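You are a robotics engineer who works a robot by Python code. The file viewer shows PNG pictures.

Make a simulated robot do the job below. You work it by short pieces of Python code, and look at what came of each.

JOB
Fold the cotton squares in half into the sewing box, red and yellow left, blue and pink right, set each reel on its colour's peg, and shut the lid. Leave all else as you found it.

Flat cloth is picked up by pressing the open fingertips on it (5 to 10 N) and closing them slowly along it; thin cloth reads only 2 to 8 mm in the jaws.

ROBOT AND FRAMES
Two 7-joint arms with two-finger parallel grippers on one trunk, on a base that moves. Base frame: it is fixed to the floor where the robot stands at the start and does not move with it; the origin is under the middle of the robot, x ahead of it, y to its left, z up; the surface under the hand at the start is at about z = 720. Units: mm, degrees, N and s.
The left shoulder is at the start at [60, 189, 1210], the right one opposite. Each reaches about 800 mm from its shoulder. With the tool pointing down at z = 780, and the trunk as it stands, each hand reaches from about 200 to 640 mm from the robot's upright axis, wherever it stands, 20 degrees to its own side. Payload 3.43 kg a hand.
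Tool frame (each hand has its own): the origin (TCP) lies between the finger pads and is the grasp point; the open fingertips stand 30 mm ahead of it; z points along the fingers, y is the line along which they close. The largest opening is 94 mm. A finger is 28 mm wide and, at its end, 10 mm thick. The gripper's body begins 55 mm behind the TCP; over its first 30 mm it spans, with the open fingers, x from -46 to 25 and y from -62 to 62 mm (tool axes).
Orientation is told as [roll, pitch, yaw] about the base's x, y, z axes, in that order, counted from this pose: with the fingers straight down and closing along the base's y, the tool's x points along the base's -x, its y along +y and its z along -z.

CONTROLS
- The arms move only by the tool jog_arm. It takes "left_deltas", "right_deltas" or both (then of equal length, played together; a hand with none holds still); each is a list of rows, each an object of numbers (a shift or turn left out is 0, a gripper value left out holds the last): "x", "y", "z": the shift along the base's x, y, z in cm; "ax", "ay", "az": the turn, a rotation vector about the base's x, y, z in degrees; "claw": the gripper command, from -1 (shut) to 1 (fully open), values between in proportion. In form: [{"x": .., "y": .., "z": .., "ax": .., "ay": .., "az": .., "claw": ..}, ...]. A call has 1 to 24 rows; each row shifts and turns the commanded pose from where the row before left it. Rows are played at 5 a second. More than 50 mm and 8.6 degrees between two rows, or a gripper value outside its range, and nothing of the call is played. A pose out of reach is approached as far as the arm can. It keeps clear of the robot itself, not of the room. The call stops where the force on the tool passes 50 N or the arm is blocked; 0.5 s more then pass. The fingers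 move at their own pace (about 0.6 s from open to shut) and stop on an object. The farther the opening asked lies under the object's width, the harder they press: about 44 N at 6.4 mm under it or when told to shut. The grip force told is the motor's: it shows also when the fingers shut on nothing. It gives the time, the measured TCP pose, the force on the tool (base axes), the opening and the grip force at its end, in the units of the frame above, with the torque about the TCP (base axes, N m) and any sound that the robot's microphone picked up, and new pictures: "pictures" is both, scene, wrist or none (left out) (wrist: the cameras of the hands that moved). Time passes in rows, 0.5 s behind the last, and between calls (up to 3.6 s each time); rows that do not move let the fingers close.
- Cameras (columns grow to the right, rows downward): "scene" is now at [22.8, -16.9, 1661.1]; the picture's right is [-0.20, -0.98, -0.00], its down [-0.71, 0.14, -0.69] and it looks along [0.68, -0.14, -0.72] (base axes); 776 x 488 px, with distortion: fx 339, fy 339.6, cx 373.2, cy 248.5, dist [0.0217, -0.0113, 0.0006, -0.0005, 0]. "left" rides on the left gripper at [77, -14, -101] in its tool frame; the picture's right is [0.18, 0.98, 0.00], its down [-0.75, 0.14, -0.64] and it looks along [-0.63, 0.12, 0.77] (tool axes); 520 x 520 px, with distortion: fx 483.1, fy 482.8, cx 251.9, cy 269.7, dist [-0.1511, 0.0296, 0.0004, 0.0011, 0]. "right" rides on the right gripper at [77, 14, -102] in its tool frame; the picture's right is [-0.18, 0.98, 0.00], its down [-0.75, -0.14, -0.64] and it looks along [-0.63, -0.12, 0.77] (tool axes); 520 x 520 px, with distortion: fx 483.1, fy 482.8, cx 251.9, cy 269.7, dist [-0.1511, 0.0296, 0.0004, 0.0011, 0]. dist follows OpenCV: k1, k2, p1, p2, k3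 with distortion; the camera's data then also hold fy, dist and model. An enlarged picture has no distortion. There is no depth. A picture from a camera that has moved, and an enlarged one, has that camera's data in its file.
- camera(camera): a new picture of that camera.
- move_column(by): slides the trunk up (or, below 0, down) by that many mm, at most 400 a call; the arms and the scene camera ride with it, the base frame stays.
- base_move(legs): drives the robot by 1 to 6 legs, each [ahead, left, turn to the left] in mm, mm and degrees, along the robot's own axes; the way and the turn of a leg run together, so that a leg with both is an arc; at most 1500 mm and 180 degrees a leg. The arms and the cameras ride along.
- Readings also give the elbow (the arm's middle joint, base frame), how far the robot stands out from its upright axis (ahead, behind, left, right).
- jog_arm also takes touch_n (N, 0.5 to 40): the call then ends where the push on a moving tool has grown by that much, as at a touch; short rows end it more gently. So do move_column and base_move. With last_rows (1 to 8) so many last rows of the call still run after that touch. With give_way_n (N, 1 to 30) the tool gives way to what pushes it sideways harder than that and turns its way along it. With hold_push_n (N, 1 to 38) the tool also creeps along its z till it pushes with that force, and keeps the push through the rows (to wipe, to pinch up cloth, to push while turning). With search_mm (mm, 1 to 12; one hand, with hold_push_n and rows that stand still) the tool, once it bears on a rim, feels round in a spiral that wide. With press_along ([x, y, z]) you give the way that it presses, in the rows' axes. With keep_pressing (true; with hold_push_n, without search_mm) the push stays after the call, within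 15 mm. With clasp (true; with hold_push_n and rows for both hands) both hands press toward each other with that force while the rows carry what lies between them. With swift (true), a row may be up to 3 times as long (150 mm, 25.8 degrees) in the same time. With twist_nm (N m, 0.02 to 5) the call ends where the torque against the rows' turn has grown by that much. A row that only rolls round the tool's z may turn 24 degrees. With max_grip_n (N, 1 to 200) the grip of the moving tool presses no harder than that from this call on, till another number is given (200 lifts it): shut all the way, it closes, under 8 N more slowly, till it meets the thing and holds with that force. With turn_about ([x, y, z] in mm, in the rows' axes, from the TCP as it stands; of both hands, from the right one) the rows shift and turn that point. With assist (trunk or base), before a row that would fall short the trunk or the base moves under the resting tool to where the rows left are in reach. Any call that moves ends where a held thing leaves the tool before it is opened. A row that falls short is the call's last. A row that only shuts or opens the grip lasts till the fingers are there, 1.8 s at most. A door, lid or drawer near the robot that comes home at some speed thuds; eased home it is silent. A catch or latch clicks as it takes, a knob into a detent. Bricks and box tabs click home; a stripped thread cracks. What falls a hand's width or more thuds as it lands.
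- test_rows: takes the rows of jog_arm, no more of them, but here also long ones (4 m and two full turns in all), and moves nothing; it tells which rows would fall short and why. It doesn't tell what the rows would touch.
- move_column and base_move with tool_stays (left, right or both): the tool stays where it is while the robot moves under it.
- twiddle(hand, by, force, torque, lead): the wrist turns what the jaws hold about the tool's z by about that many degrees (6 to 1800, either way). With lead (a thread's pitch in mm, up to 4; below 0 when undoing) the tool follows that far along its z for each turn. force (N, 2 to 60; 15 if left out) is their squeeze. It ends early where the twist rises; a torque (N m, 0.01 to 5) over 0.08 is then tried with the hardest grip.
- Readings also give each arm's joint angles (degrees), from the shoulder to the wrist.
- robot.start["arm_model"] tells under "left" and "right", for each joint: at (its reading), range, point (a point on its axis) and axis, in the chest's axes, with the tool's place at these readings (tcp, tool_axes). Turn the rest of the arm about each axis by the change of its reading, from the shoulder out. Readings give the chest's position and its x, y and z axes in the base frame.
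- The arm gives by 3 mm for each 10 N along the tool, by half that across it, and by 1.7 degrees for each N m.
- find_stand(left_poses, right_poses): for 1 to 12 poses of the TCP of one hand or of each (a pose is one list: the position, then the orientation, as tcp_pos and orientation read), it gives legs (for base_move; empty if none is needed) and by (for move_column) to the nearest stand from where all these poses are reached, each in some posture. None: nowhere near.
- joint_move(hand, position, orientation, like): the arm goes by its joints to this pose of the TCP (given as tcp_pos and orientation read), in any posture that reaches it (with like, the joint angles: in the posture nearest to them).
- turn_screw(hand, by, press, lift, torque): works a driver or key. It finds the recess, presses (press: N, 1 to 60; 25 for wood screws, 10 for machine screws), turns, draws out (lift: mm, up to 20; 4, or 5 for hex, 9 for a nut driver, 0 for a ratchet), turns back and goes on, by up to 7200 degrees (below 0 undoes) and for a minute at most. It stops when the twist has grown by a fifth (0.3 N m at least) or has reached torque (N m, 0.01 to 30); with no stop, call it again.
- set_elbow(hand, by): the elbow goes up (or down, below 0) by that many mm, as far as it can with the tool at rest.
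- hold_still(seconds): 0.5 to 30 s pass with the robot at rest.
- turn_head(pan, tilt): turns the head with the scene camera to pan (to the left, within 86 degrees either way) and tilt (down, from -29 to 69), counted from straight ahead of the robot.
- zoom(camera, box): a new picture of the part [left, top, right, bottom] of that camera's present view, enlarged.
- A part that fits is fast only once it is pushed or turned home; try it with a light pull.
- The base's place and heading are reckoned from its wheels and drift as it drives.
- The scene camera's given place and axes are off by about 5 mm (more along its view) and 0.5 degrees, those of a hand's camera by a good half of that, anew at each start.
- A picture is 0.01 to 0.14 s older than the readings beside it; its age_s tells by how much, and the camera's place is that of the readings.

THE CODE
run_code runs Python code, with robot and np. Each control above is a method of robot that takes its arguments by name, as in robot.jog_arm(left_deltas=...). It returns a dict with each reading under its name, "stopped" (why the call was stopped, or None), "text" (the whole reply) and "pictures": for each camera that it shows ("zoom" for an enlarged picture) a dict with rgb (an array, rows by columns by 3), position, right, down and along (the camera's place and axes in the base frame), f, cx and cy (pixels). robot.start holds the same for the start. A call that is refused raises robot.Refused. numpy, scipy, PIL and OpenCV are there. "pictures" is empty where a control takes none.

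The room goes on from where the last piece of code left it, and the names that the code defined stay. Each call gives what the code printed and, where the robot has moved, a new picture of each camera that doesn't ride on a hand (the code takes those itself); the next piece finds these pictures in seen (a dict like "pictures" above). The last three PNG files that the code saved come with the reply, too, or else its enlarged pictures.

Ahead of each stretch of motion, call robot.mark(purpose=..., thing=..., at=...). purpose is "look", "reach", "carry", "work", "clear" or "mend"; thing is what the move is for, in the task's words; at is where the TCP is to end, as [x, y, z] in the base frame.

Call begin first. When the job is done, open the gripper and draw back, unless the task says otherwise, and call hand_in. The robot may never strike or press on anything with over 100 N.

Request:
begin()

```text
The code runs in /workdir/runs/start0.
time: 0.0
left_tcp_pos: [406.4, 84.3, 1121.3]
left_orientation: [0.0, 0.2, 0.0]
left_contact_force: [-0.5, -1.0, 0.2]
left_moment: [0.0, 0.0, 0.01]
left_width: 94.0
left_grip_force: 0.1
left_joint angles: [-16.8, 12.6, 15.2, 105.7, 0.0, 46.5, 16.8]
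left_elbow: [190.1, 149.2, 1489.7]
right_tcp_pos: [342.9, -229.0, 1187.1]
right_orientation: [0.1, 0.0, 0.1]
right_contact_force: [-0.5, -1.2, 0.7]
right_moment: [0.04, 0.0, 0.0]
right_width: 94.2
right_grip_force: 0.0
right_joint angles: [8.3, -4.3, 12.2, 117.2, 0.0, 54.9, -8.4]
right_elbow: [106.1, -192.7, 1521.6]
trunk travel left (down, up): [-782.0, 208.0]
robot x, y, heading: [-0.3, 1.8, 0.0]
stands out: [455.0, 230.0, 270.0, 292.0]
chest position: [1.0, -0.7, 1208.7]
chest axes: [[1.0, 0.0, -0.001], [0.0, 1.0, 0.0004], [0.001, -0.0004, 1.0]]
head pan, tilt: [-11.4, 46.2]
at 0 s; pictures: scene
```

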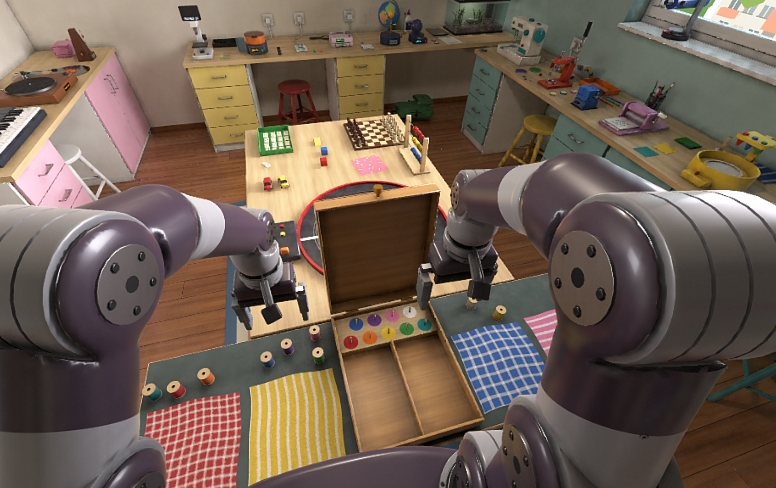

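```python
print(robot.start.keys())
print(robot.start['text'] if 'text' in robot.start else '')
print(robot.start['arm_model'])
from PIL import Image
p=robot.start['pictures']['scene']
print({k:v for k,v in p.items() if k!='rgb'})
z=robot.zoom(camera='scene',box=[130,300,350,488])
Image.fromarray(z['pictures']['zoom']['rgb']).save('a.png')
print({k:v for k,v in z['pictures']['zoom'].items() if k!='rgb'}, z['pictures']['zoom']['rgb'].shape)
z2=robot.zoom(camera='scene',box=[300,280,500,460])
Image.fromarray(z2['pictures']['zoom']['rgb']).save('b.png')
z3=robot.zoom(camera='scene',box=[420,260,620,440])
Image.fromarray(z3['pictures']['zoom']['rgb']).save('c.png')
```

```text
dict_keys(['stopped', 'text', 'time', 'left_tcp_pos', 'left_orientation', 'left_contact_force', 'left_moment', 'left_width', 'left_grip_force', 'left_joint angles', 'left_elbow', 'right_tcp_pos', 'right_orientation', 'right_contact_force', 'right_moment', 'right_width', 'right_grip_force', 'right_joint angles', 'right_elbow', 'trunk travel left (down, up)', 'robot x, y, heading', 'stands out', 'chest position', 'chest axes', 'head pan, tilt', 'pictures', 'arm_model'])
time: 0.0
left_tcp_pos: [406.4, 84.3, 1121.3]
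left_orientation: [0.0, 0.2, 0.0]
left_contact_force: [-0.5, -1.0, 0.2]
left_moment: [0.0, 0.0, 0.01]
left_width: 94.0
left_grip_force: 0.1
left_joint angles: [-16.8, 12.6, 15.2, 105.7, 0.0, 46.5, 16.8]
left_elbow: [190.1, 149.2, 1489.7]
right_tcp_pos: [342.9, -229.0, 1187.1]
right_orientation: [0.1, 0.0, 0.1]
right_contact_force: [-0.5, -1.2, 0.7]
right_moment: [0.04, 0.0, 0.0]
right_width: 94.2
right_grip_force: 0.0
right_joint angles: [8.3, -4.3, 12.2, 117.2, 0.0, 54.9, -8.4]
right_elbow: [106.1, -192.7, 1521.6]
trunk travel left (down, up): [-782.0, 208.0]
robot x, y, heading: [-0.3, 1.8, 0.0]
stands out: [455.0, 230.0, 270.0, 292.0]
chest position: [1.0, -0.7, 1208.7]
chest axes: [[1.0, 0.0, -0.001], [0.0, 1.0, 0.0004], [0.001, -0.0004, 1.0]]
head pan, tilt: [-11.4, 46.2]
{'left': {'at': [-16.83, 12.61, 15.23, 105.69, -0.01, 46.48, 16.83], 'range': [[-129.0, 129.0], [-18.0, 155.0], [-26.0, 95.0], [2.0, 147.0], [-164.0, 164.0], [-115.0, 55.0], [-172.0, 172.0]], 'point': [[58.9, 189.2, -99.6], [58.8, 189.3, 0.4], [91.8, 179.3, 155.4], [192.0, 149.0, 279.7], [274.9, 123.9, 245.3], [402.7, 85.2, 118.8], [402.8, 85.2, 48.8]], 'axis': [[-0.001, 0.0004, 1.0], [0.2895, 0.9572, -0.0001], [0.2895, 0.9572, -0.0001], [0.2895, 0.9572, -0.0001], [-0.6948, 0.2102, 0.6878], [0.2896, 0.9572, 0.0], [-0.0011, 0.0003, 1.0]], 'slides': [False, False, False, False, False, False, False], 'tcp': [402.9, 85.2, -86.2], 'tool_axes': [[-1.0, 0.0, -0.0011], [0.0, 1.0, -0.0003], [0.0011, -0.0003, -1.0]]}, 'right': {'at': [8.31, -4.28, 12.15, 117.21, 0.05, 54.91, -8.37], 'range': [[-129.0, 129.0], [-18.0, 155.0], [-26.0, 95.0], [2.0, 147.0], [-164.0, 164.0], [-115.0, 55.0], [-172.0, 172.0]], 'point': [[58.9, -188.4, -99.5], [58.8, -188.4, 0.5], [46.9, -186.6, 158.8], [102.3, -194.7, 311.4], [192.1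, -207.8, 290.1], [341.1, -229.6, 184.6], [341.2, -229.6, 114.6]], 'axis': [[0.001, -0.0004, -1.0], [0.1445, 0.9895, -0.0002], [0.1445, 0.9895, -0.0002], [0.1445, 0.9895, -0.0002], [0.8103, -0.1184, -0.5739], [0.145, 0.9894, 0.0005], [0.0012, 0.0003, -1.0]], 'slides': [False, False, False, False, False, False, False], 'tcp': [341.4, -229.5, -20.4], 'tool_axes': [[-1.0, -0.0006, -0.0012], [-0.0006, 1.0, 0.0003], [0.0012, 0.0003, -1.0]]}}
{'position': array([  22.8,  -16.9, 1661.1]), 'right': array([-1.971e-01, -9.804e-01, -2.000e-04]), 'down': array([-0.7085,  0.1426, -0.6912]), 'along': array([ 0.6776, -0.1361, -0.7227]), 'f': 339.0, 'cx': 373.2, 'cy': 248.5, 'fy': 339.6, 'dist': array([ 0.0217, -0.0113,  0.0006, -0.0005,  0.    ]), 'model': 'radial', 'age_s': 0.046}
{'position': array([  22.8,  -16.9, 1661.1]), 'right': array([-1.971e-01, -9.804e-01, -2.000e-04]), 'down': array([-0.7085,  0.1426, -0.6912]), 'along': array([ 0.6776, -0.1361, -0.7227]), 'f': 887.9, 'cx': 733.5, 'cy': -133.2, 'age_s': 0.046} (487, 776, 3)
at 0 s; pictures: a.png, b.png, c.png
```

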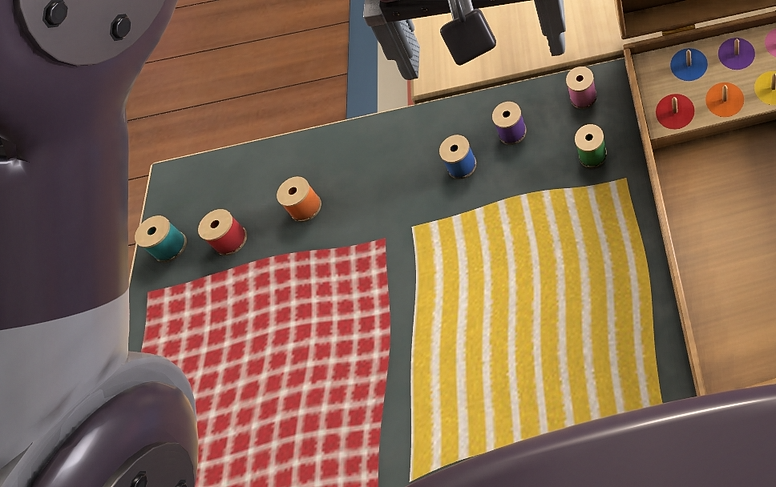

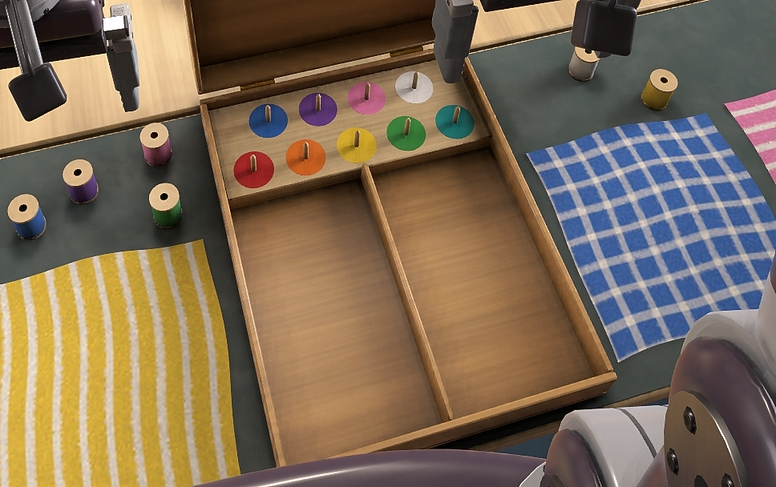

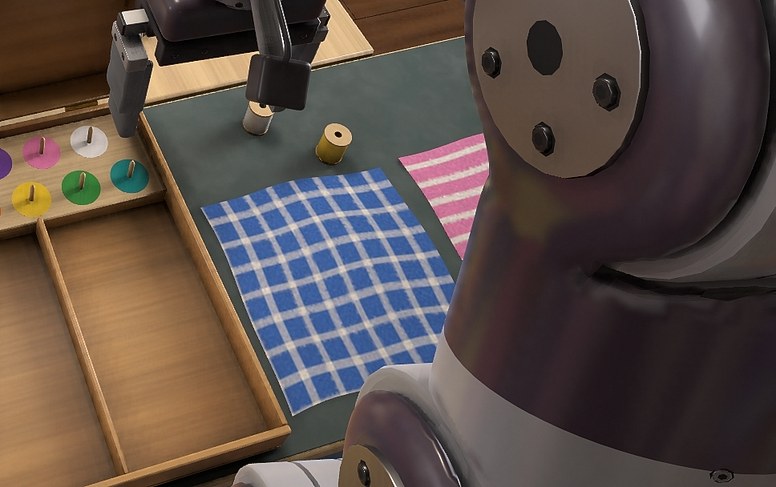

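```python
import cv2
np.set_printoptions(precision=1,suppress=True)
def ray(p,u,v):
    if 'dist' in p and p['dist'] is not None:
        K=np.array([[p['f'],0,p['cx']],[0,p.get('fy',p['f']),p['cy']],[0,0,1.]])
        x,y=cv2.undistortPointsIter(np.array([[[u,v]]],float),K,np.array(p['dist'],float),None,None,(3,50,1e-9))[0,0]
    else:
        x=(u-p['cx'])/p['f']; y=(v-p['cy'])/p.get('fy',p['f'])
    d=np.array(p['along'])+x*np.array(p['right'])+y*np.array(p['down'])
    return np.array(p['position'],float),d/np.linalg.norm(d)
def hit(p,u,v,z=720):
    o,d=ray(p,u,v); return o+d*(z-o[2])/d[2]
def proj(p,P):
    P=np.atleast_2d(np.array(P,float))-p['position']
    c=np.stack([P@p['right'],P@p['down'],P@p['along']],1)
    x=c[:,0]/c[:,2]; y=c[:,1]/c[:,2]
    if 'dist' in p and p['dist'] is not None:
        k1,k2,p1,p2,k3=p['dist']; r2=x*x+y*y; f=1+k1*r2+k2*r2**2+k3*r2**3
        x,y=x*f+2*p1*x*y+p2*(r2+2*x*x), y*f+p1*(r2+2*y*y)+2*p2*x*y
    return np.stack([p['f']*x+p['cx'],p.get('fy',p['f'])*y+p['cy']],1)
def tri(obs):
    A=np.zeros((3,3));b=np.zeros(3);R=[]
    for p,u,v in obs:
        o,d=ray(p,u,v);M=np.eye(3)-np.outer(d,d);A+=M;b+=M@o;R.append((o,M))
    X=np.linalg.solve(A,b)
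    return X,[round(float(np.linalg.norm(M@(X-o))),1) for o,M in R]
def save(p,n,s=1):
    im=Image.fromarray(p['rgb'])
    if s!=1: im=im.resize((int(im.width*s),int(im.height*s)),Image.LANCZOS)
    im.save(n)
def cam(c): return robot.camera(camera=c)['pictures'][c]
def zoom(c,box): return robot.zoom(camera=c,box=[int(b) for b in box])['pictures']['zoom']
Za,Zb,Zc=[q['pictures']['zoom'] for q in (z,z2,z3)]
S0=robot.start['pictures']['scene']
L0=cam('left');R0=cam('right')
save(L0,'a.png',1.5);save(R0,'b.png',1.5)
print({k:v for k,v in L0.items() if k!='rgb'})
for n,pts,Z in [('red',[(148,291),(386,239)],Za),('yel',[(412,227),(627,179),(409,480)],Za),('blue',[(528,153),(708,114),(619,361)],Zb),('pink',[(399,158)],Zc)]:
    print(n,[hit(Z,*q) for q in pts])
```

```text
{'position': array([ 328.4,   69.2, 1223.7]), 'right': array([-0.2,  1. , -0. ]), 'down': array([0.8, 0.1, 0.6]), 'along': array([ 0.6,  0.1, -0.8]), 'f': 483.1, 'cx': 251.9, 'cy': 269.7, 'fy': 482.8, 'dist': array([-0.2,  0. ,  0. ,  0. ,  0. ]), 'model': 'radial', 'age_s': 0.043}
red [array([442.1, 500.2, 720. ]), array([448.3, 268.8, 720. ])]
yel [array([455.8, 242.8, 720. ]), array([463.4,  13.9, 720. ]), array([227. , 234.6, 720. ])]
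blue [array([ 492.8, -356.2,  720. ]), array([ 499.3, -579.4,  720. ]), array([ 264.9, -363.6,  720. ])]
pink [array([ 508.3, -605.6,  720. ])]
at 0 s; pictures: a.png, b.png
```

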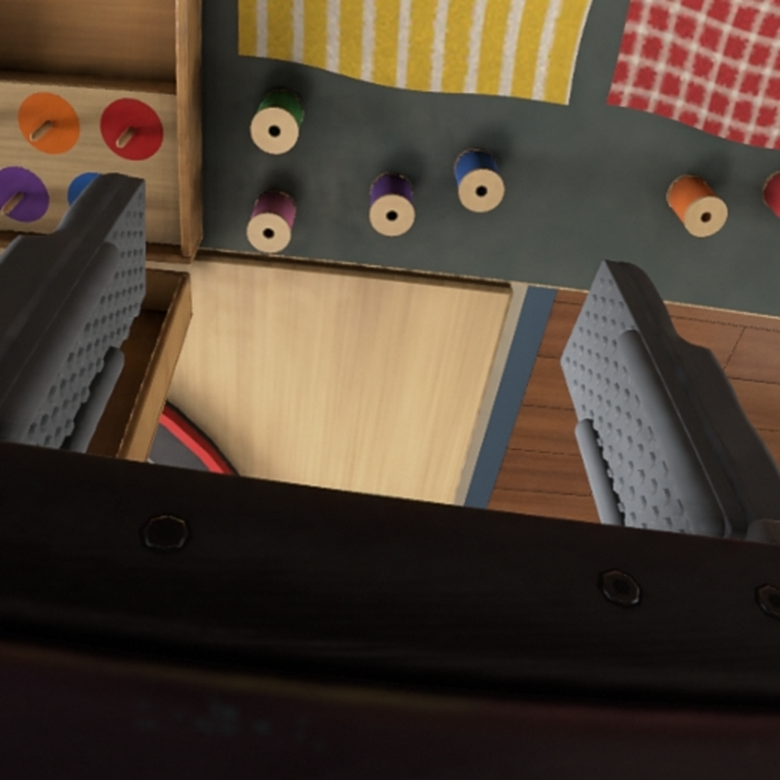

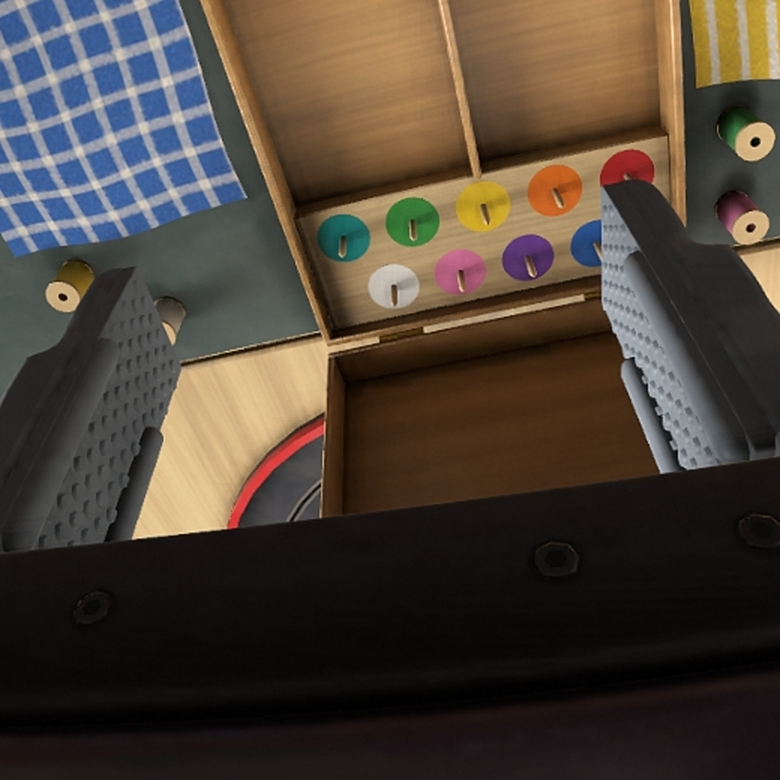

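```python
np.set_printoptions(precision=1,suppress=True)
Z1=zoom('scene',[325,285,445,360]);save(Z1,'a.png',1.5)
Z2=zoom('scene',[295,170,465,280]);save(Z2,'b.png',1.5)
Z3=zoom('right',[180,60,470,260]);save(Z3,'c.png',2)
for Z in (Z1,Z2,Z3): print(Z['rgb'].shape,Z['f'],Z['cx'],Z['cy'])
```

```text
(487, 776, 3) 2193.6 311.7 -233.1
(487, 776, 3) 1506.0 357.5 347.8
(520, 520, 3) 820.0 126.3 457.8
at 0 s; pictures: a.png, b.png, c.png
```

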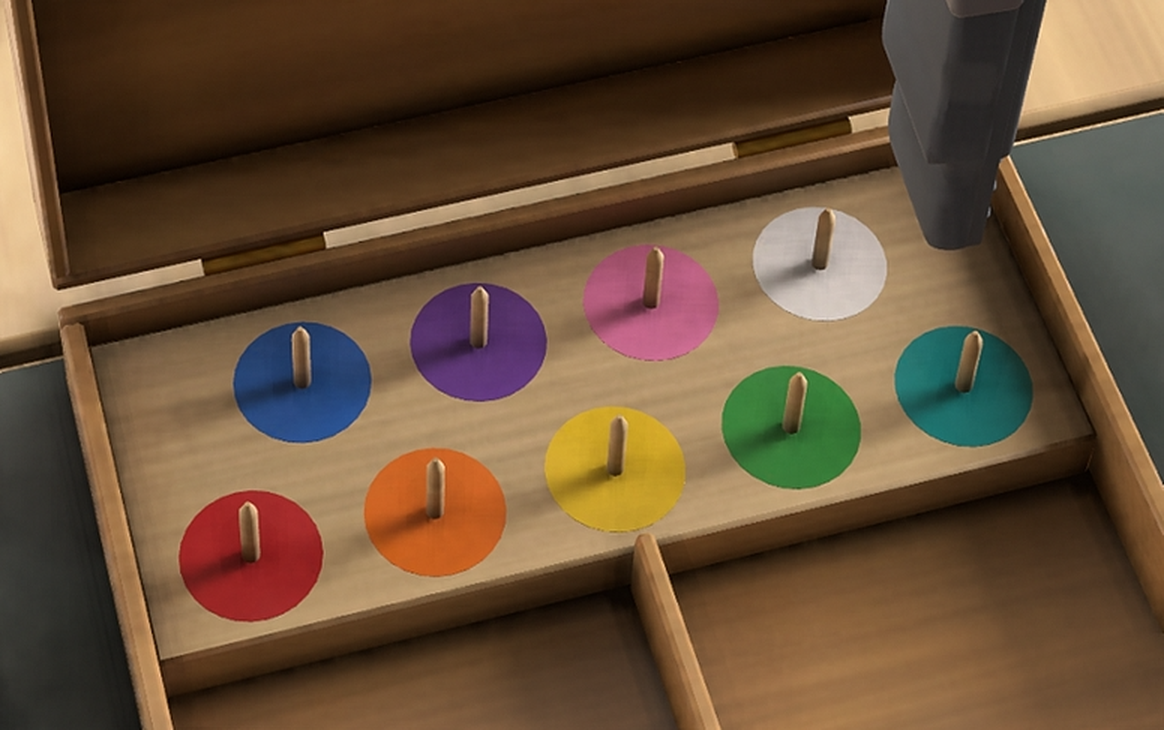

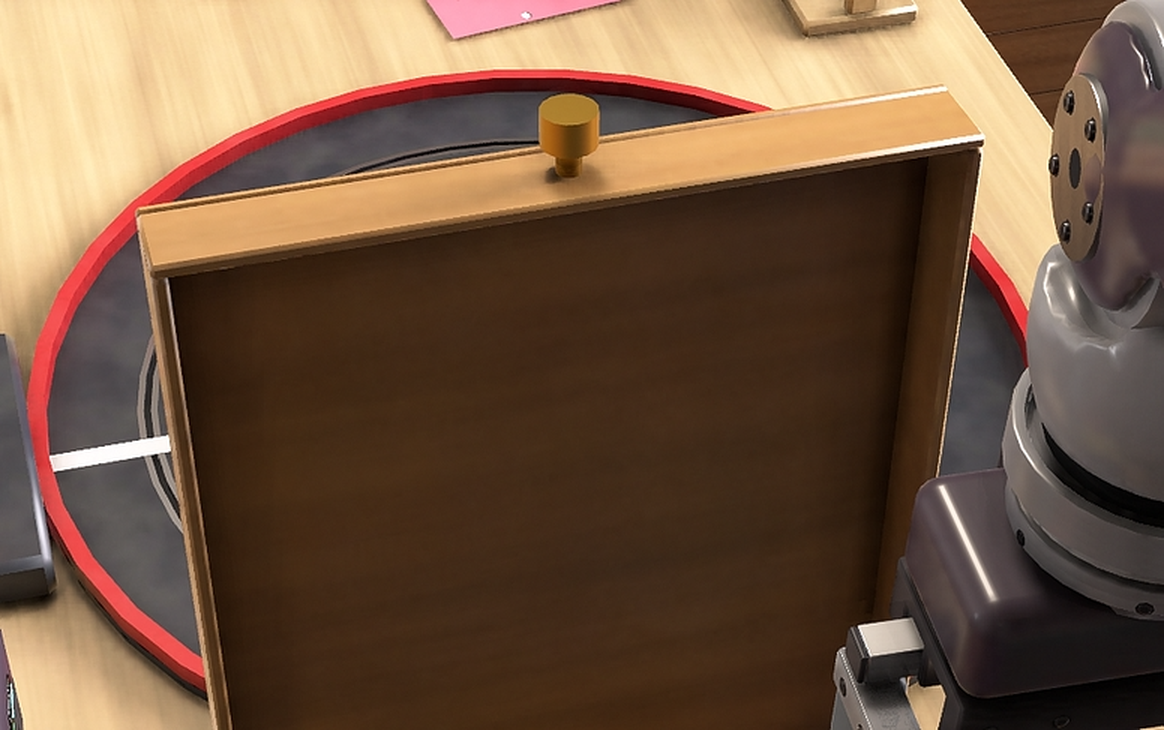

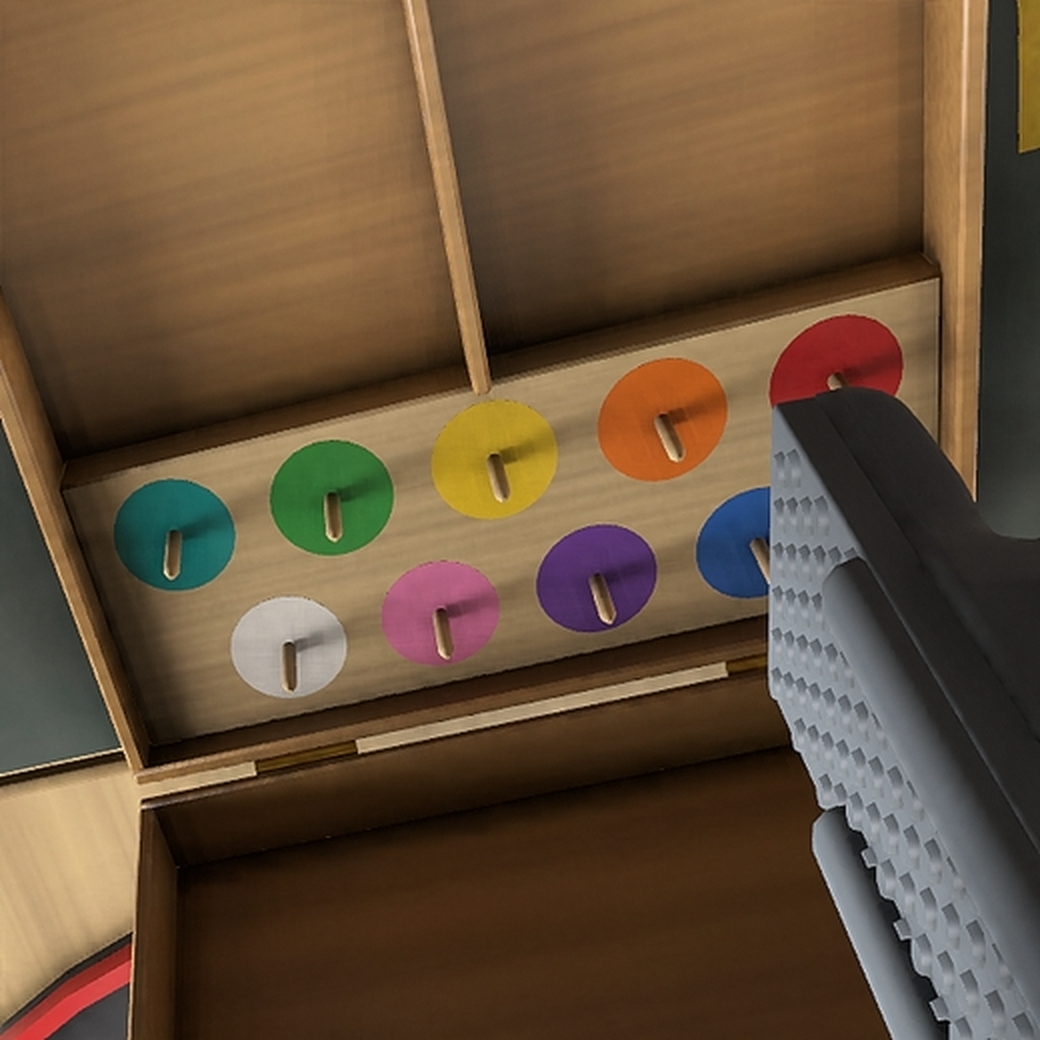

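```python
Z4=zoom('left',[0,20,260,200]);save(Z4,'a.png',2)
Z5=zoom('left',[260,20,520,200]);save(Z5,'b.png',2)
Z6=zoom('scene',[245,315,345,378]);save(Z6,'c.png',1.5)
```

```text
at 0 s; pictures: a.png, b.png, c.png
```

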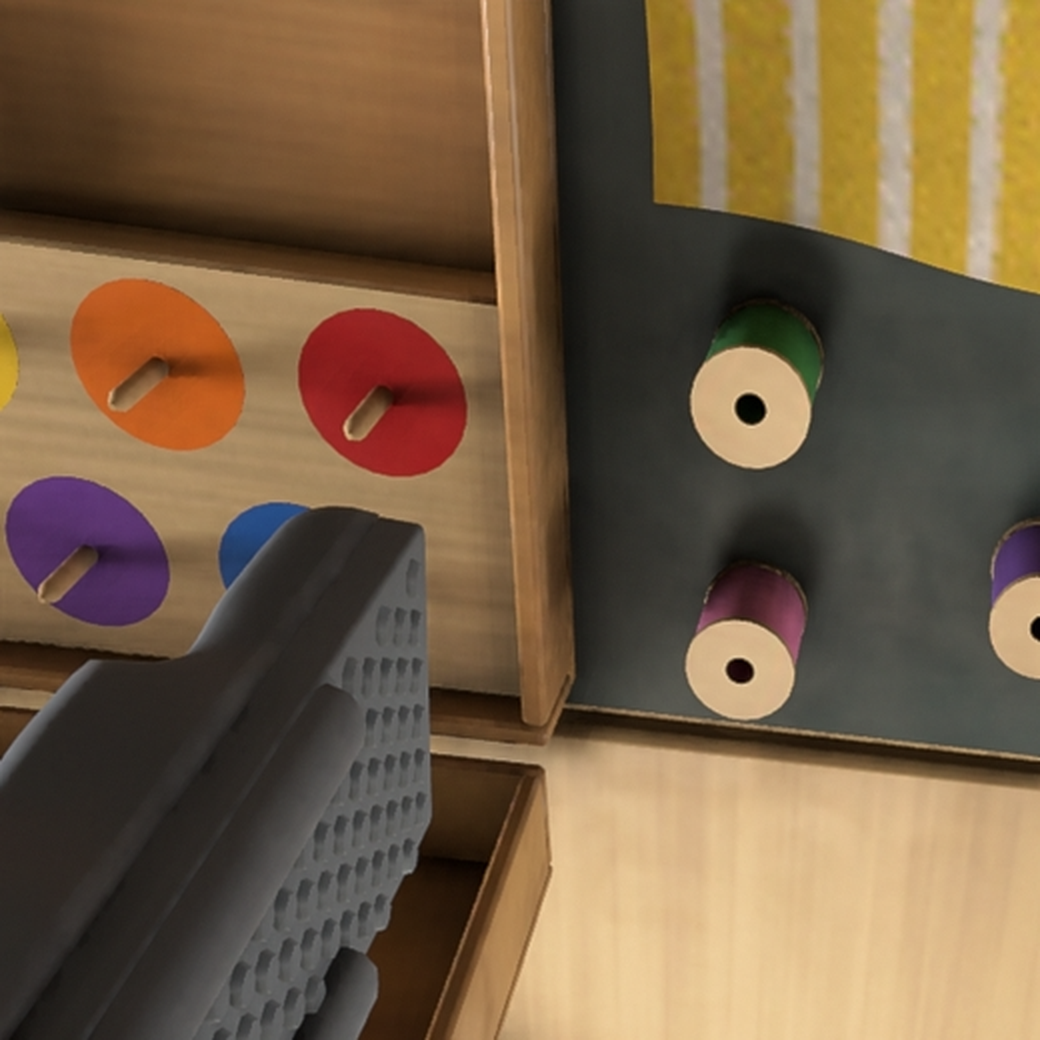

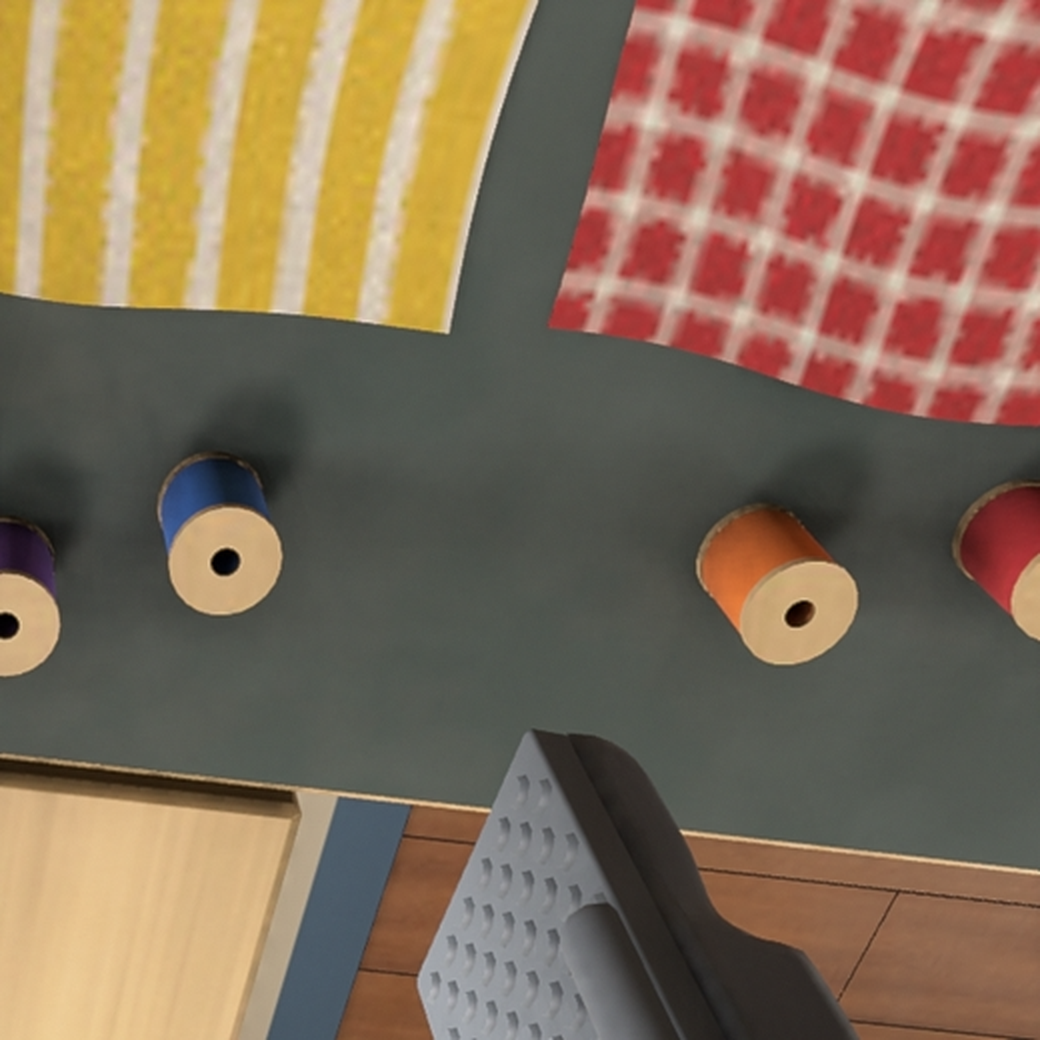

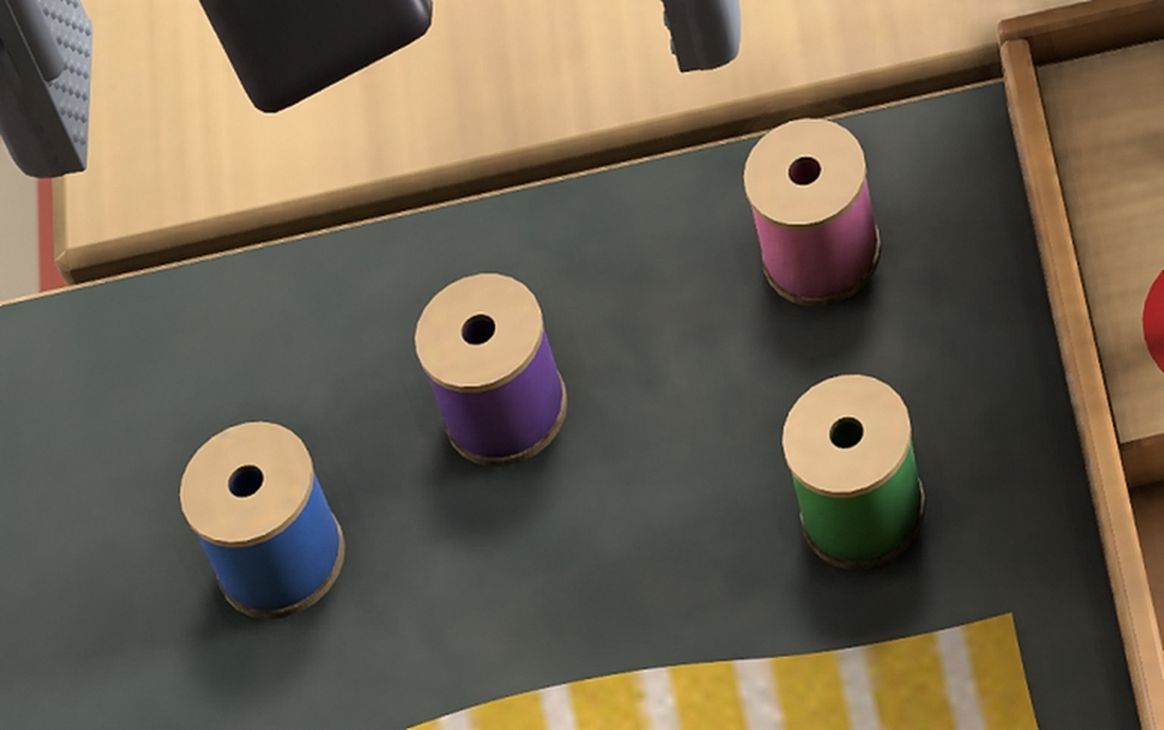

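```python
from scipy.optimize import least_squares
from scipy.spatial.transform import Rotation as Rot
def corr(p,d):
    # d: 6 numbers in the camera's own axes (right,down,along): shift mm, turn deg
    A=np.stack([p['right'],p['down'],p['along']],1)
    U,_,Vt=np.linalg.svd(A);A=U@Vt
    q=dict(p);q['position']=np.array(p['position'])+A@d[:3]
    B=A@Rot.from_rotvec(np.radians(d[3:])).as_matrix()
    q['right'],q['down'],q['along']=B.T
    return q
OBS=[]
def ob(c,p,s,**k):
    for n,(u,v) in k.items(): OBS.append((c,p,n,(u+.5)/s-.5,(v+.5)/s-.5))
ob('scene',Z6,1.5,r_blue=(246,481),r_purple=(478,329),r_pink=(804,171),r_green=(846,433),c_yFR=(1012,613))
ob('left',Z4,2,r_green=(750,409),r_pink=(740,670),c_yFR=(654,203),d_red=(383,392),d_orange=(157,364),d_purple=(88,551),t_red=(349,437),t_orange=(112,408),t_purple=(41,600))
ob('left',Z5,2,r_blue=(225,562),r_purple=(5,626),r_orange=(799,613),c_yFL=(448,333),c_rFR=(550,327))
ob('scene',Z1,1.5,d_red=(251,555),d_orange=(435,512),d_yellow=(615,469),d_green=(791,427),d_teal=(963,386),d_blue=(302,382),d_purple=(479,342),d_pink=(651,302),d_white=(820,264),t_red=(248,504),t_orange=(435,460),t_purple=(480,288),t_yellow=(620,417),t_green=(799,374),t_teal=(976,332),t_white=(828,210),t_pink=(656,248),divT=(645,535),shelfL=(160,659),shelfR=(1094,433))
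ob('right',Z3,2,d_teal=(174,535),d_green=(332,497),d_yellow=(494,459),d_orange=(662,419),d_white=(289,647),d_pink=(441,613),d_purple=(597,578),c_yFR=(1019,152),t_orange=(678,460),t_yellow=(502,501),t_green=(334,541),t_teal=(171,580),t_white=(290,690),t_pink=(446,659),t_purple=(607,624),divT=(482,393),shelfL=(939,278),shelfR=(64,489))
ob('right',R0,1.5,r_green=(754,142),r_pink=(751,228),r_yellow=(62,297),c_bFL=(246,198),c_bFR=(16,256))
ob('scene',Zc,1,r_yellow=(337,134),c_bFL=(201,208),c_bFR=(381,168))
ob('scene',Za,1,r_orange=(294,189),c_yFL=(412,227),c_rFR=(386,239))
def bundle(OBS,zprior={},verbose=True):
    names=sorted({o[2] for o in OBS if sum(q[2]==o[2] for q in OBS)>1})
    O=[o for o in OBS if o[2] in names]
    X0=np.array([tri([(o[1],o[3],o[4]) for o in O if o[2]==n])[0] for n in names])
    cams=['scene','left','right'];sig={'scene':[5,5,8,.5,.5,.5],'left':[3,3,4,.3,.3,.3],'right':[3,3,4,.3,.3,.3]}
    def res(x):
        D={c:x[6*i:6*i+6] for i,c in enumerate(cams)};X=x[18:].reshape(-1,3);r=[]
        cache={}
        for c,p,n,u,v in O:
            if id(p) not in cache: cache[id(p)]=corr(p,D[c])
            q=cache[id(p)];P=X[names.index(n)]
            dist=np.linalg.norm(P-q['position'])
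            r+=list((proj(q,P)[0]-[u,v])*dist/q['f']/0.6)
        for c in cams: r+=list(D[c]/sig[c])
        for pre in ('d_','r_','t_','c_'):
            idx=[i for i,n in enumerate(names) if n.startswith(pre)]
            if idx:
                r+=list((X[idx,2]-X[idx,2].mean())/0.5)
                if pre in zprior: r.append((X[idx,2].mean()-zprior[pre][0])/zprior[pre][1])
        return np.array(r)
    s=least_squares(res,np.r_[np.zeros(18),X0.ravel()],loss='soft_l1')
    D={c:s.x[6*i:6*i+6] for i,c in enumerate(cams)};X=dict(zip(names,s.x[18:].reshape(-1,3)))
    if verbose:
        print('rms',np.sqrt(np.mean(s.fun**2)))
        for c in cams: print(c,np.round(D[c],2).tolist())
        for n in names: print(n,X[n])
    return D,X
D,X=bundle(OBS,{'c_':(722,3)})
```

```text
rms 0.4631426190794421
scene [8.93, 0.12, 1.49, -0.02, 0.31, -0.22]
left [1.08, 1.71, -2.05, -0.01, 0.02, -0.24]
right [0.45, -1.36, 2.57, 0.04, -0.31, 0.1]
c_bFL [ 489.2 -369.1  722.1]
c_bFR [ 497.1 -592.8  722.1]
c_rFR [444.3 252.2 722.1]
c_yFL [451.5 225.8 722.1]
c_yFR [460.9  -0.5 722.4]
d_green [ 523.  -235.5  753.3]
d_orange [ 515.8 -121.3  753.3]
d_pink [ 575.6 -203.4  753.3]
d_purple [ 571.8 -146.3  753.3]
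d_red [512.4 -64.  753.3]
d_teal [ 526.7 -292.7  753.3]
d_white [ 579.1 -260.6  753.3]
d_yellow [ 519.5 -178.5  753.3]
divT [ 491.5 -180.8  762.1]
r_blue [509.9 174.4 764.3]
r_green [494.4  32.  764.1]
r_orange [494.7 335.5 764.4]
r_pink [568.1  36.4 764.3]
r_purple [539.5 118.9 764.3]
r_yellow [ 526.5 -540.6  764.3]
shelfL [484.9 -32.7 753. ]
shelfR [ 499.6 -325.4  759.6]
t_green [ 524.8 -236.2  782. ]
t_orange [ 517.3 -121.7  782. ]
t_pink [ 577.4 -204.2  782. ]
t_purple [ 573.7 -147.2  782. ]
t_red [513.8 -64.5 782. ]
t_teal [ 528.6 -293.6  782. ]
t_white [ 580.1 -261.   782. ]
t_yellow [ 520.9 -179.2  782. ]
at 0 s; pictures: none, as the robot has not moved
```

```python
def C(c,p): return corr(p,D[c])
def H(c,p,s,u,v,z): return hit(C(c,p),(u+.5)/s-.5,(v+.5)/s-.5,z)
def T(*obs): return tri([(C(c,p),(u+.5)/s-.5,(v+.5)/s-.5) for c,p,s,u,v in obs])
print('BL outer top',T(('scene',Z1,1.5,60,312),('left',Z4,2,546,742)))
print('left wall top end inner',T(('scene',Z1,1.5,80,323),('left',Z4,2,525,723)))
print('lid BL',T(('scene',Z1,1.5,53,289),('left',Z4,2,543,767)))
Z7=zoom('scene',[335,395,495,470]);save(Z7,'a.png',1.5)
Z8=zoom('scene',[130,370,260,488]);save(Z8,'b.png',1.5)
Z9=zoom('scene',[225,360,365,488]);save(Z9,'c.png',1.5)
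```

```text
BL outer top (array([601.4, -17.5, 764.6]), [0.0, 0.0])
left wall top end inner (array([595.2, -23.2, 766.3]), [0.1, 0.1])
lid BL (array([604.2, -16.4, 773.9]), [0.0, 0.0])
at 0 s; pictures: a.png, b.png, c.png
```

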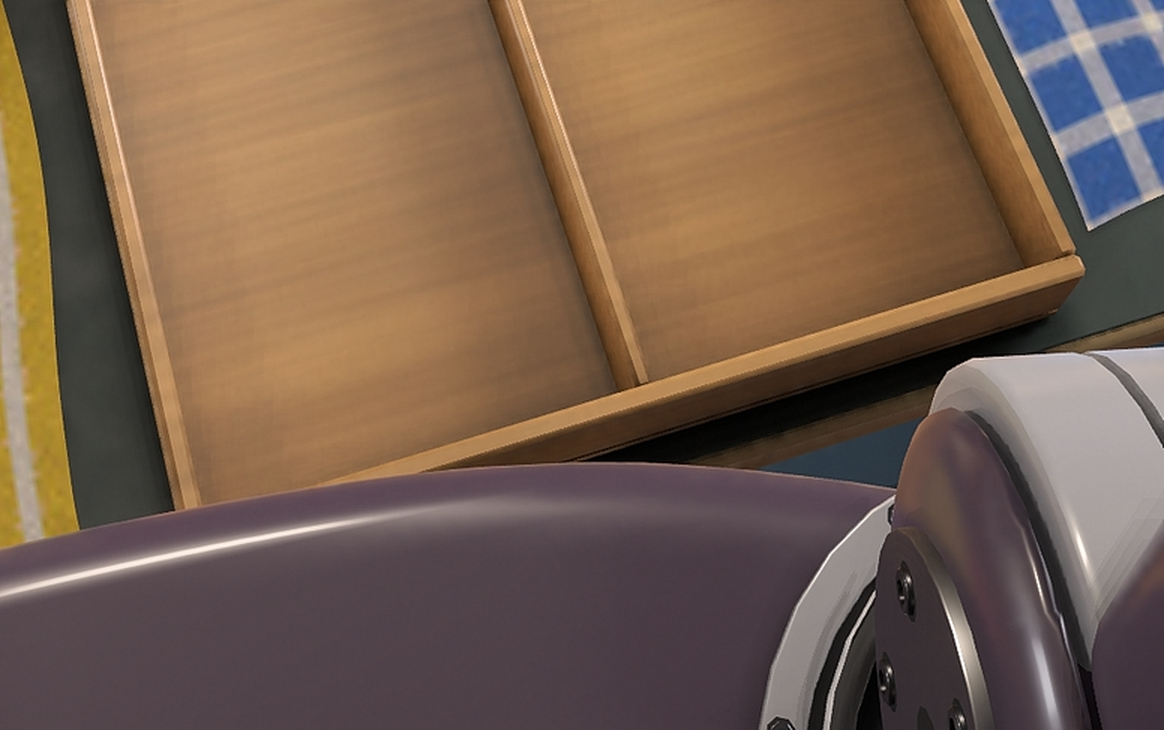

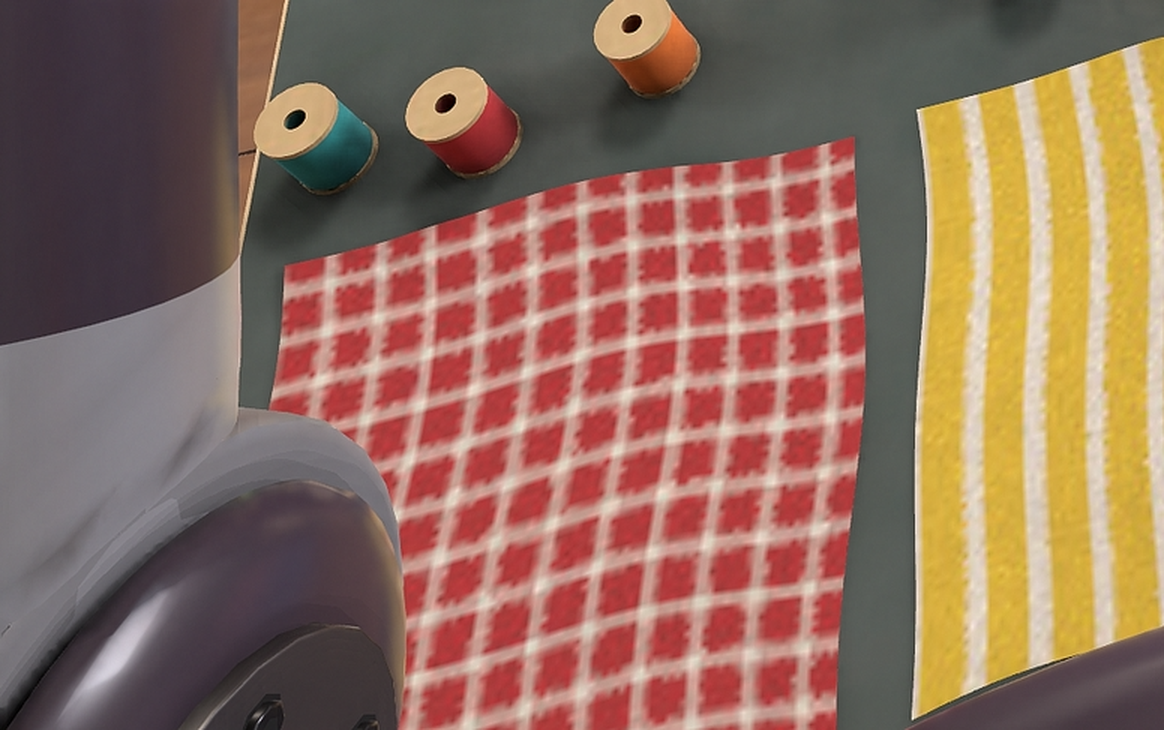

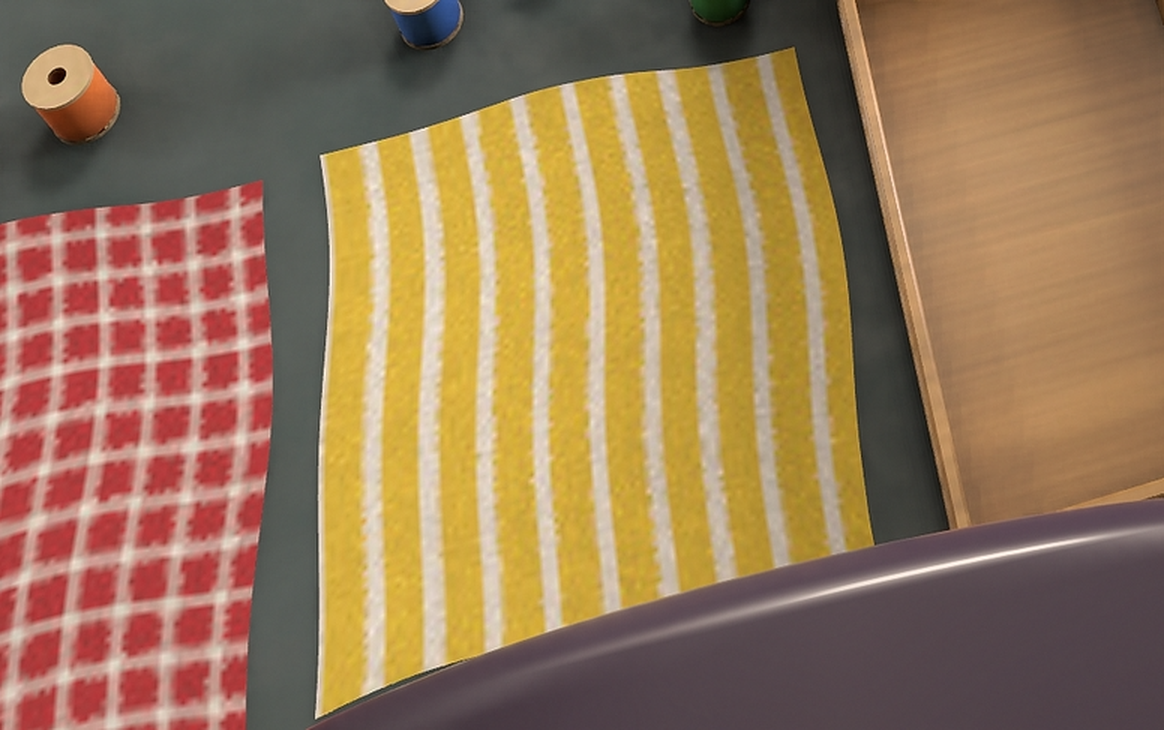

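```python
from PIL import ImageDraw
def ortho(pics,xr,yr,z,s=1.0,grid=50,name=None,marks=[]):
    xs=np.arange(xr[1],xr[0],-1/s);ys=np.arange(yr[1],yr[0],-1/s)
    XX,YY=np.meshgrid(xs,ys,indexing='ij');P=np.stack([XX.ravel(),YY.ravel(),np.full(XX.size,z)],1)
    out=np.zeros(XX.shape+(3,),np.uint8)
    for p in pics:
        uv=proj(p,P).astype(np.float32);h,w=p['rgb'].shape[:2]
        rel=P-p['position'];zz=rel@p['along'];rr=np.hypot(rel@p['right'],rel@p['down'])/np.maximum(zz,1e-6)
        u=uv[:,0].reshape(XX.shape);v=uv[:,1].reshape(XX.shape)
        m=(u>=0)&(v>=0)&(u<w-1)&(v<h-1)&((zz>0)&(rr<1.5)).reshape(XX.shape)
        out[m]=cv2.remap(np.ascontiguousarray(p['rgb']),u,v,cv2.INTER_CUBIC)[m]
    im=Image.fromarray(out);d=ImageDraw.Draw(im,'RGBA')
    if grid:
        for x in range(int(np.ceil(xr[0]/grid))*grid,int(xr[1]),grid):
            r=(xr[1]-x)*s;d.line([(0,r),(im.width,r)],fill=(0,255,255,70));d.text((2,r),str(x),fill=(0,255,255,255))
        for y in range(int(np.ceil(yr[0]/grid))*grid,int(yr[1]),grid):
            c=(yr[1]-y)*s;d.line([(c,0),(c,im.height)],fill=(0,255,255,70));d.text((c+2,2),str(y),fill=(0,255,255,255))
    for m in marks:
        r=(xr[1]-m[0])*s;c=(yr[1]-m[1])*s;d.line([(c-5,r),(c+5,r)],fill=(255,0,255,255));d.line([(c,r-5),(c,r+5)],fill=(255,0,255,255))
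    if name: im.save(name)
    return im
ortho([C('scene',q) for q in (S0,Za,Zc,Zb,Z8,Z9)],(170,650),(-750,560),722,1.1,name='a.png')
th=np.radians(3.58);ex=np.array([np.cos(th),np.sin(th),0]);ey=np.array([-np.sin(th),np.cos(th),0])
B0=np.array([491.5,-180.8,0])
def tobox(P): return np.array([(P-B0)@ex,(P-B0)@ey,P[2]])
for n,a in dict(FRout=(Z7,1.5,1084,262,766),FRin=(Z7,1.5,1060,255,766),frontin=(Z7,1.5,640,386,766),frontin2=(Z7,1.5,360,472,766),leftin=(Z7,1.5,199,500,766),leftout=(Z7,1.5,180,508,766),divL=(Z7,1.5,636,383,762),divR=(Z7,1.5,647,380,762),floorR=(Z7,1.5,1022,265,728),floordiv=(Z7,1.5,618,390,728),FRbot=(Z7,1.5,1057,312,720),shL=(Z1,1.5,160,659,753),shLb=(Z1,1.5,170,694,728),BLin=(Z1,1.5,80,323,766)).items():
    P=H('scene',*a);print(n,P,tobox(P))
for n,a in dict(teal=(Z8,1.5,294,119),red=(Z8,1.5,445,103),orange=(Z8,1.5,632,24)).items(): print(n,H('scene',*a,764.3))
print('white approx',H('scene',Zb,1,584,50,764.3))
```

```text
FRout [ 240.6 -354.7  766. ] [-261.3 -157.9  766. ]
FRin [ 244.3 -347.6  766. ] [-257.1 -151.   766. ]
frontin [ 233.5 -195.6  766. ] [-258.4    1.4  766. ]
frontin2 [227.1 -99.9 766. ] [-258.9   97.2  766. ]
leftin [229.4 -47.9 766. ] [-253.3  149.   766. ]
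leftout [228.4 -41.6 766. ] [-253.9  155.4  766. ]
divL [ 235.6 -195.3  762. ] [-256.3    1.5  762. ]
divR [ 235.7 -199.1  762. ] [-256.4   -2.3  762. ]
floorR [ 253.3 -346.7  728. ] [-248.1 -150.7  728. ]
floordiv [ 242.8 -195.   728. ] [-249.1    1.3  728. ]
FRbot [ 238.3 -355.3  720. ] [-263.6 -158.4  720. ]
shL [485.  -32.7 753. ] [  2.7 148.2 753. ]
shLb [486.  -34.3 728. ] [  3.6 146.5 728. ]
BLin [595.3 -23.2 766. ] [113.5 150.8 766. ]
teal [479.  469.1 764.3]
red [473.8 408.8 764.3]
orange [494.1 336.8 764.3]
white approx [ 582.9 -467.6  764.3]
at 0 s; pictures: a.png
```

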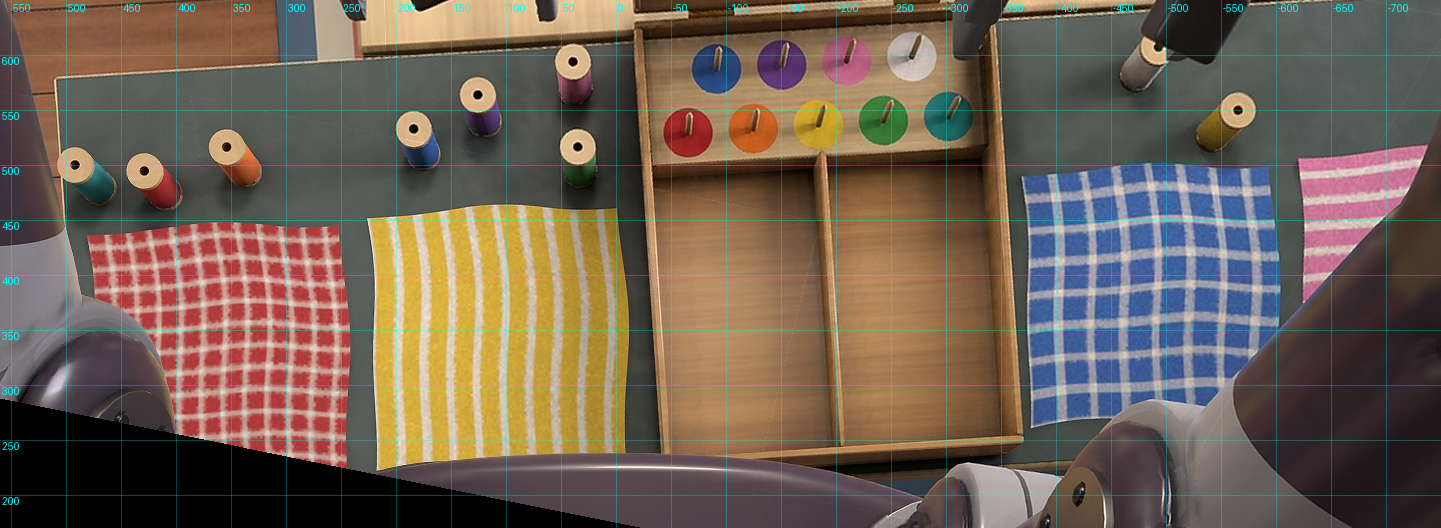

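```python
def RR(o): return Rot.from_euler('xyz',o,degrees=True)
last=robot.start
def pose(h): return np.array(last[h+'_tcp_pos'],float),RR(last[h+'_orientation'])
def rowsof(p0,r0,wps):
    rows=[]
    for w in wps:
        p=np.array(w[0],float);r=w[1] if isinstance(w[1],Rot) else RR(w[1])
        d=(p-p0)/10;a=np.degrees((r*r0.inv()).as_rotvec())
        row=dict(x=d[0],y=d[1],z=d[2],ax=a[0],ay=a[1],az=a[2])
        row={k:round(float(v),4) for k,v in row.items()}
        if len(w)>2 and w[2] is not None: row['claw']=float(w[2])
        rows.append(row);p0,r0=p,r
    return rows
def test(L=None,R=None):
    k={}
    if L: k['left_deltas']=rowsof(*pose('left'),L)
    if R: k['right_deltas']=rowsof(*pose('right'),R)
    try: return robot.test_rows(**k)['text']
    except robot.Refused as e: return 'REFUSED '+str(e)
for dz in (0,120):
  for y in (-260,-220,-180,-140,-100,-50,0):
    L=[((350,90,900+dz),(0,0,-90)),((410,y/2+64,900+dz),(0,0,-135)),((450,y,880+dz),(0,0,-179)),((450,y,760+dz),(0,0,-179))]
    R=[((350,-90,900+dz),(0,0,90)),((290,y/2-64,900+dz),(0,0,45)),((270,y,880+dz),(0,0,0)),((270,y,760+dz),(0,0,0))]
    print(dz,y,test(L,R),'\n')
```

```text
0 -260 left hand would fall short: row 3, 4 (row 3: joint 6 at its end (1 is at the shoulder); short by 34.0 mm and 7.0 degrees; no clear posture reaches the last pose from here; it does with the base 71.0 mm ahead and -71.0 to the left; with assist the robot looks for a place from which the rows are in reach) 

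0 -220 left hand would fall short: row 4 (row 4: joint 6 at its end (1 is at the shoulder); short by 79.0 mm and 0.0 degrees; the last pose is in reach with the trunk moved by -100.0 mm; with assist the robot looks for a place from which the rows are in reach) 

0 -180 every row is in reach 

0 -140 every row is in reach 

0 -100 left hand would fall short: row 4 (row 4: the arm would meet the other arm; short by 111.0 mm and 0.0 degrees; another posture of the arm reaches the last pose; with assist the robot looks for a place from which the rows are in reach) 

0 -50 every row is in reach 

0 0 left hand would fall short: row 3 (row 3: the arm would meet the other arm; short by 9.0 mm and 5.0 degrees; another posture of the arm reaches the last pose; with assist the robot looks for a place from which the rows are in reach) 

120 -260 left hand would fall short: row 3, 4 (row 3: joint 6 at its end (1 is at the shoulder); short by 68.0 mm and 14.0 degrees; no clear posture reaches the last pose from here; it does with the base 0.0 mm ahead and -100.0 to the left; it does with the tool turned by [-21.0, -22.0, 0.0] degrees about the base axes; with assist the robot looks for a place from which the rows are in reach) 

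120 -220 left hand would fall short: row 3, 4 (row 3: joint 6 at its end (1 is at the shoulder); short by 30.0 mm and 7.0 degrees; no clear posture reaches the last pose from here; it does with the base 0.0 mm ahead and -100.0 to the left; it does with the tool turned by [-10.0, -11.0, 0.0] degrees about the base axes; with assist the robot looks for a place from which the rows are in reach) 

120 -180 every row is in reach 

120 -140 every row is in reach 

120 -100 every row is in reach 

120 -50 left hand would fall short: row 4 (row 4: the arm would meet the other arm; short by 31.0 mm and 0.0 degrees; another posture of the arm reaches the last pose; with assist the robot looks for a place from which the rows are in reach) 

120 0 right hand would fall short: row 4 (row 4: the arm would meet the other arm; short by 27.0 mm and 0.0 degrees; another posture of the arm reaches the last pose; with assist the robot looks for a place from which the rows are in reach)
at 0 s; pictures: scene
```

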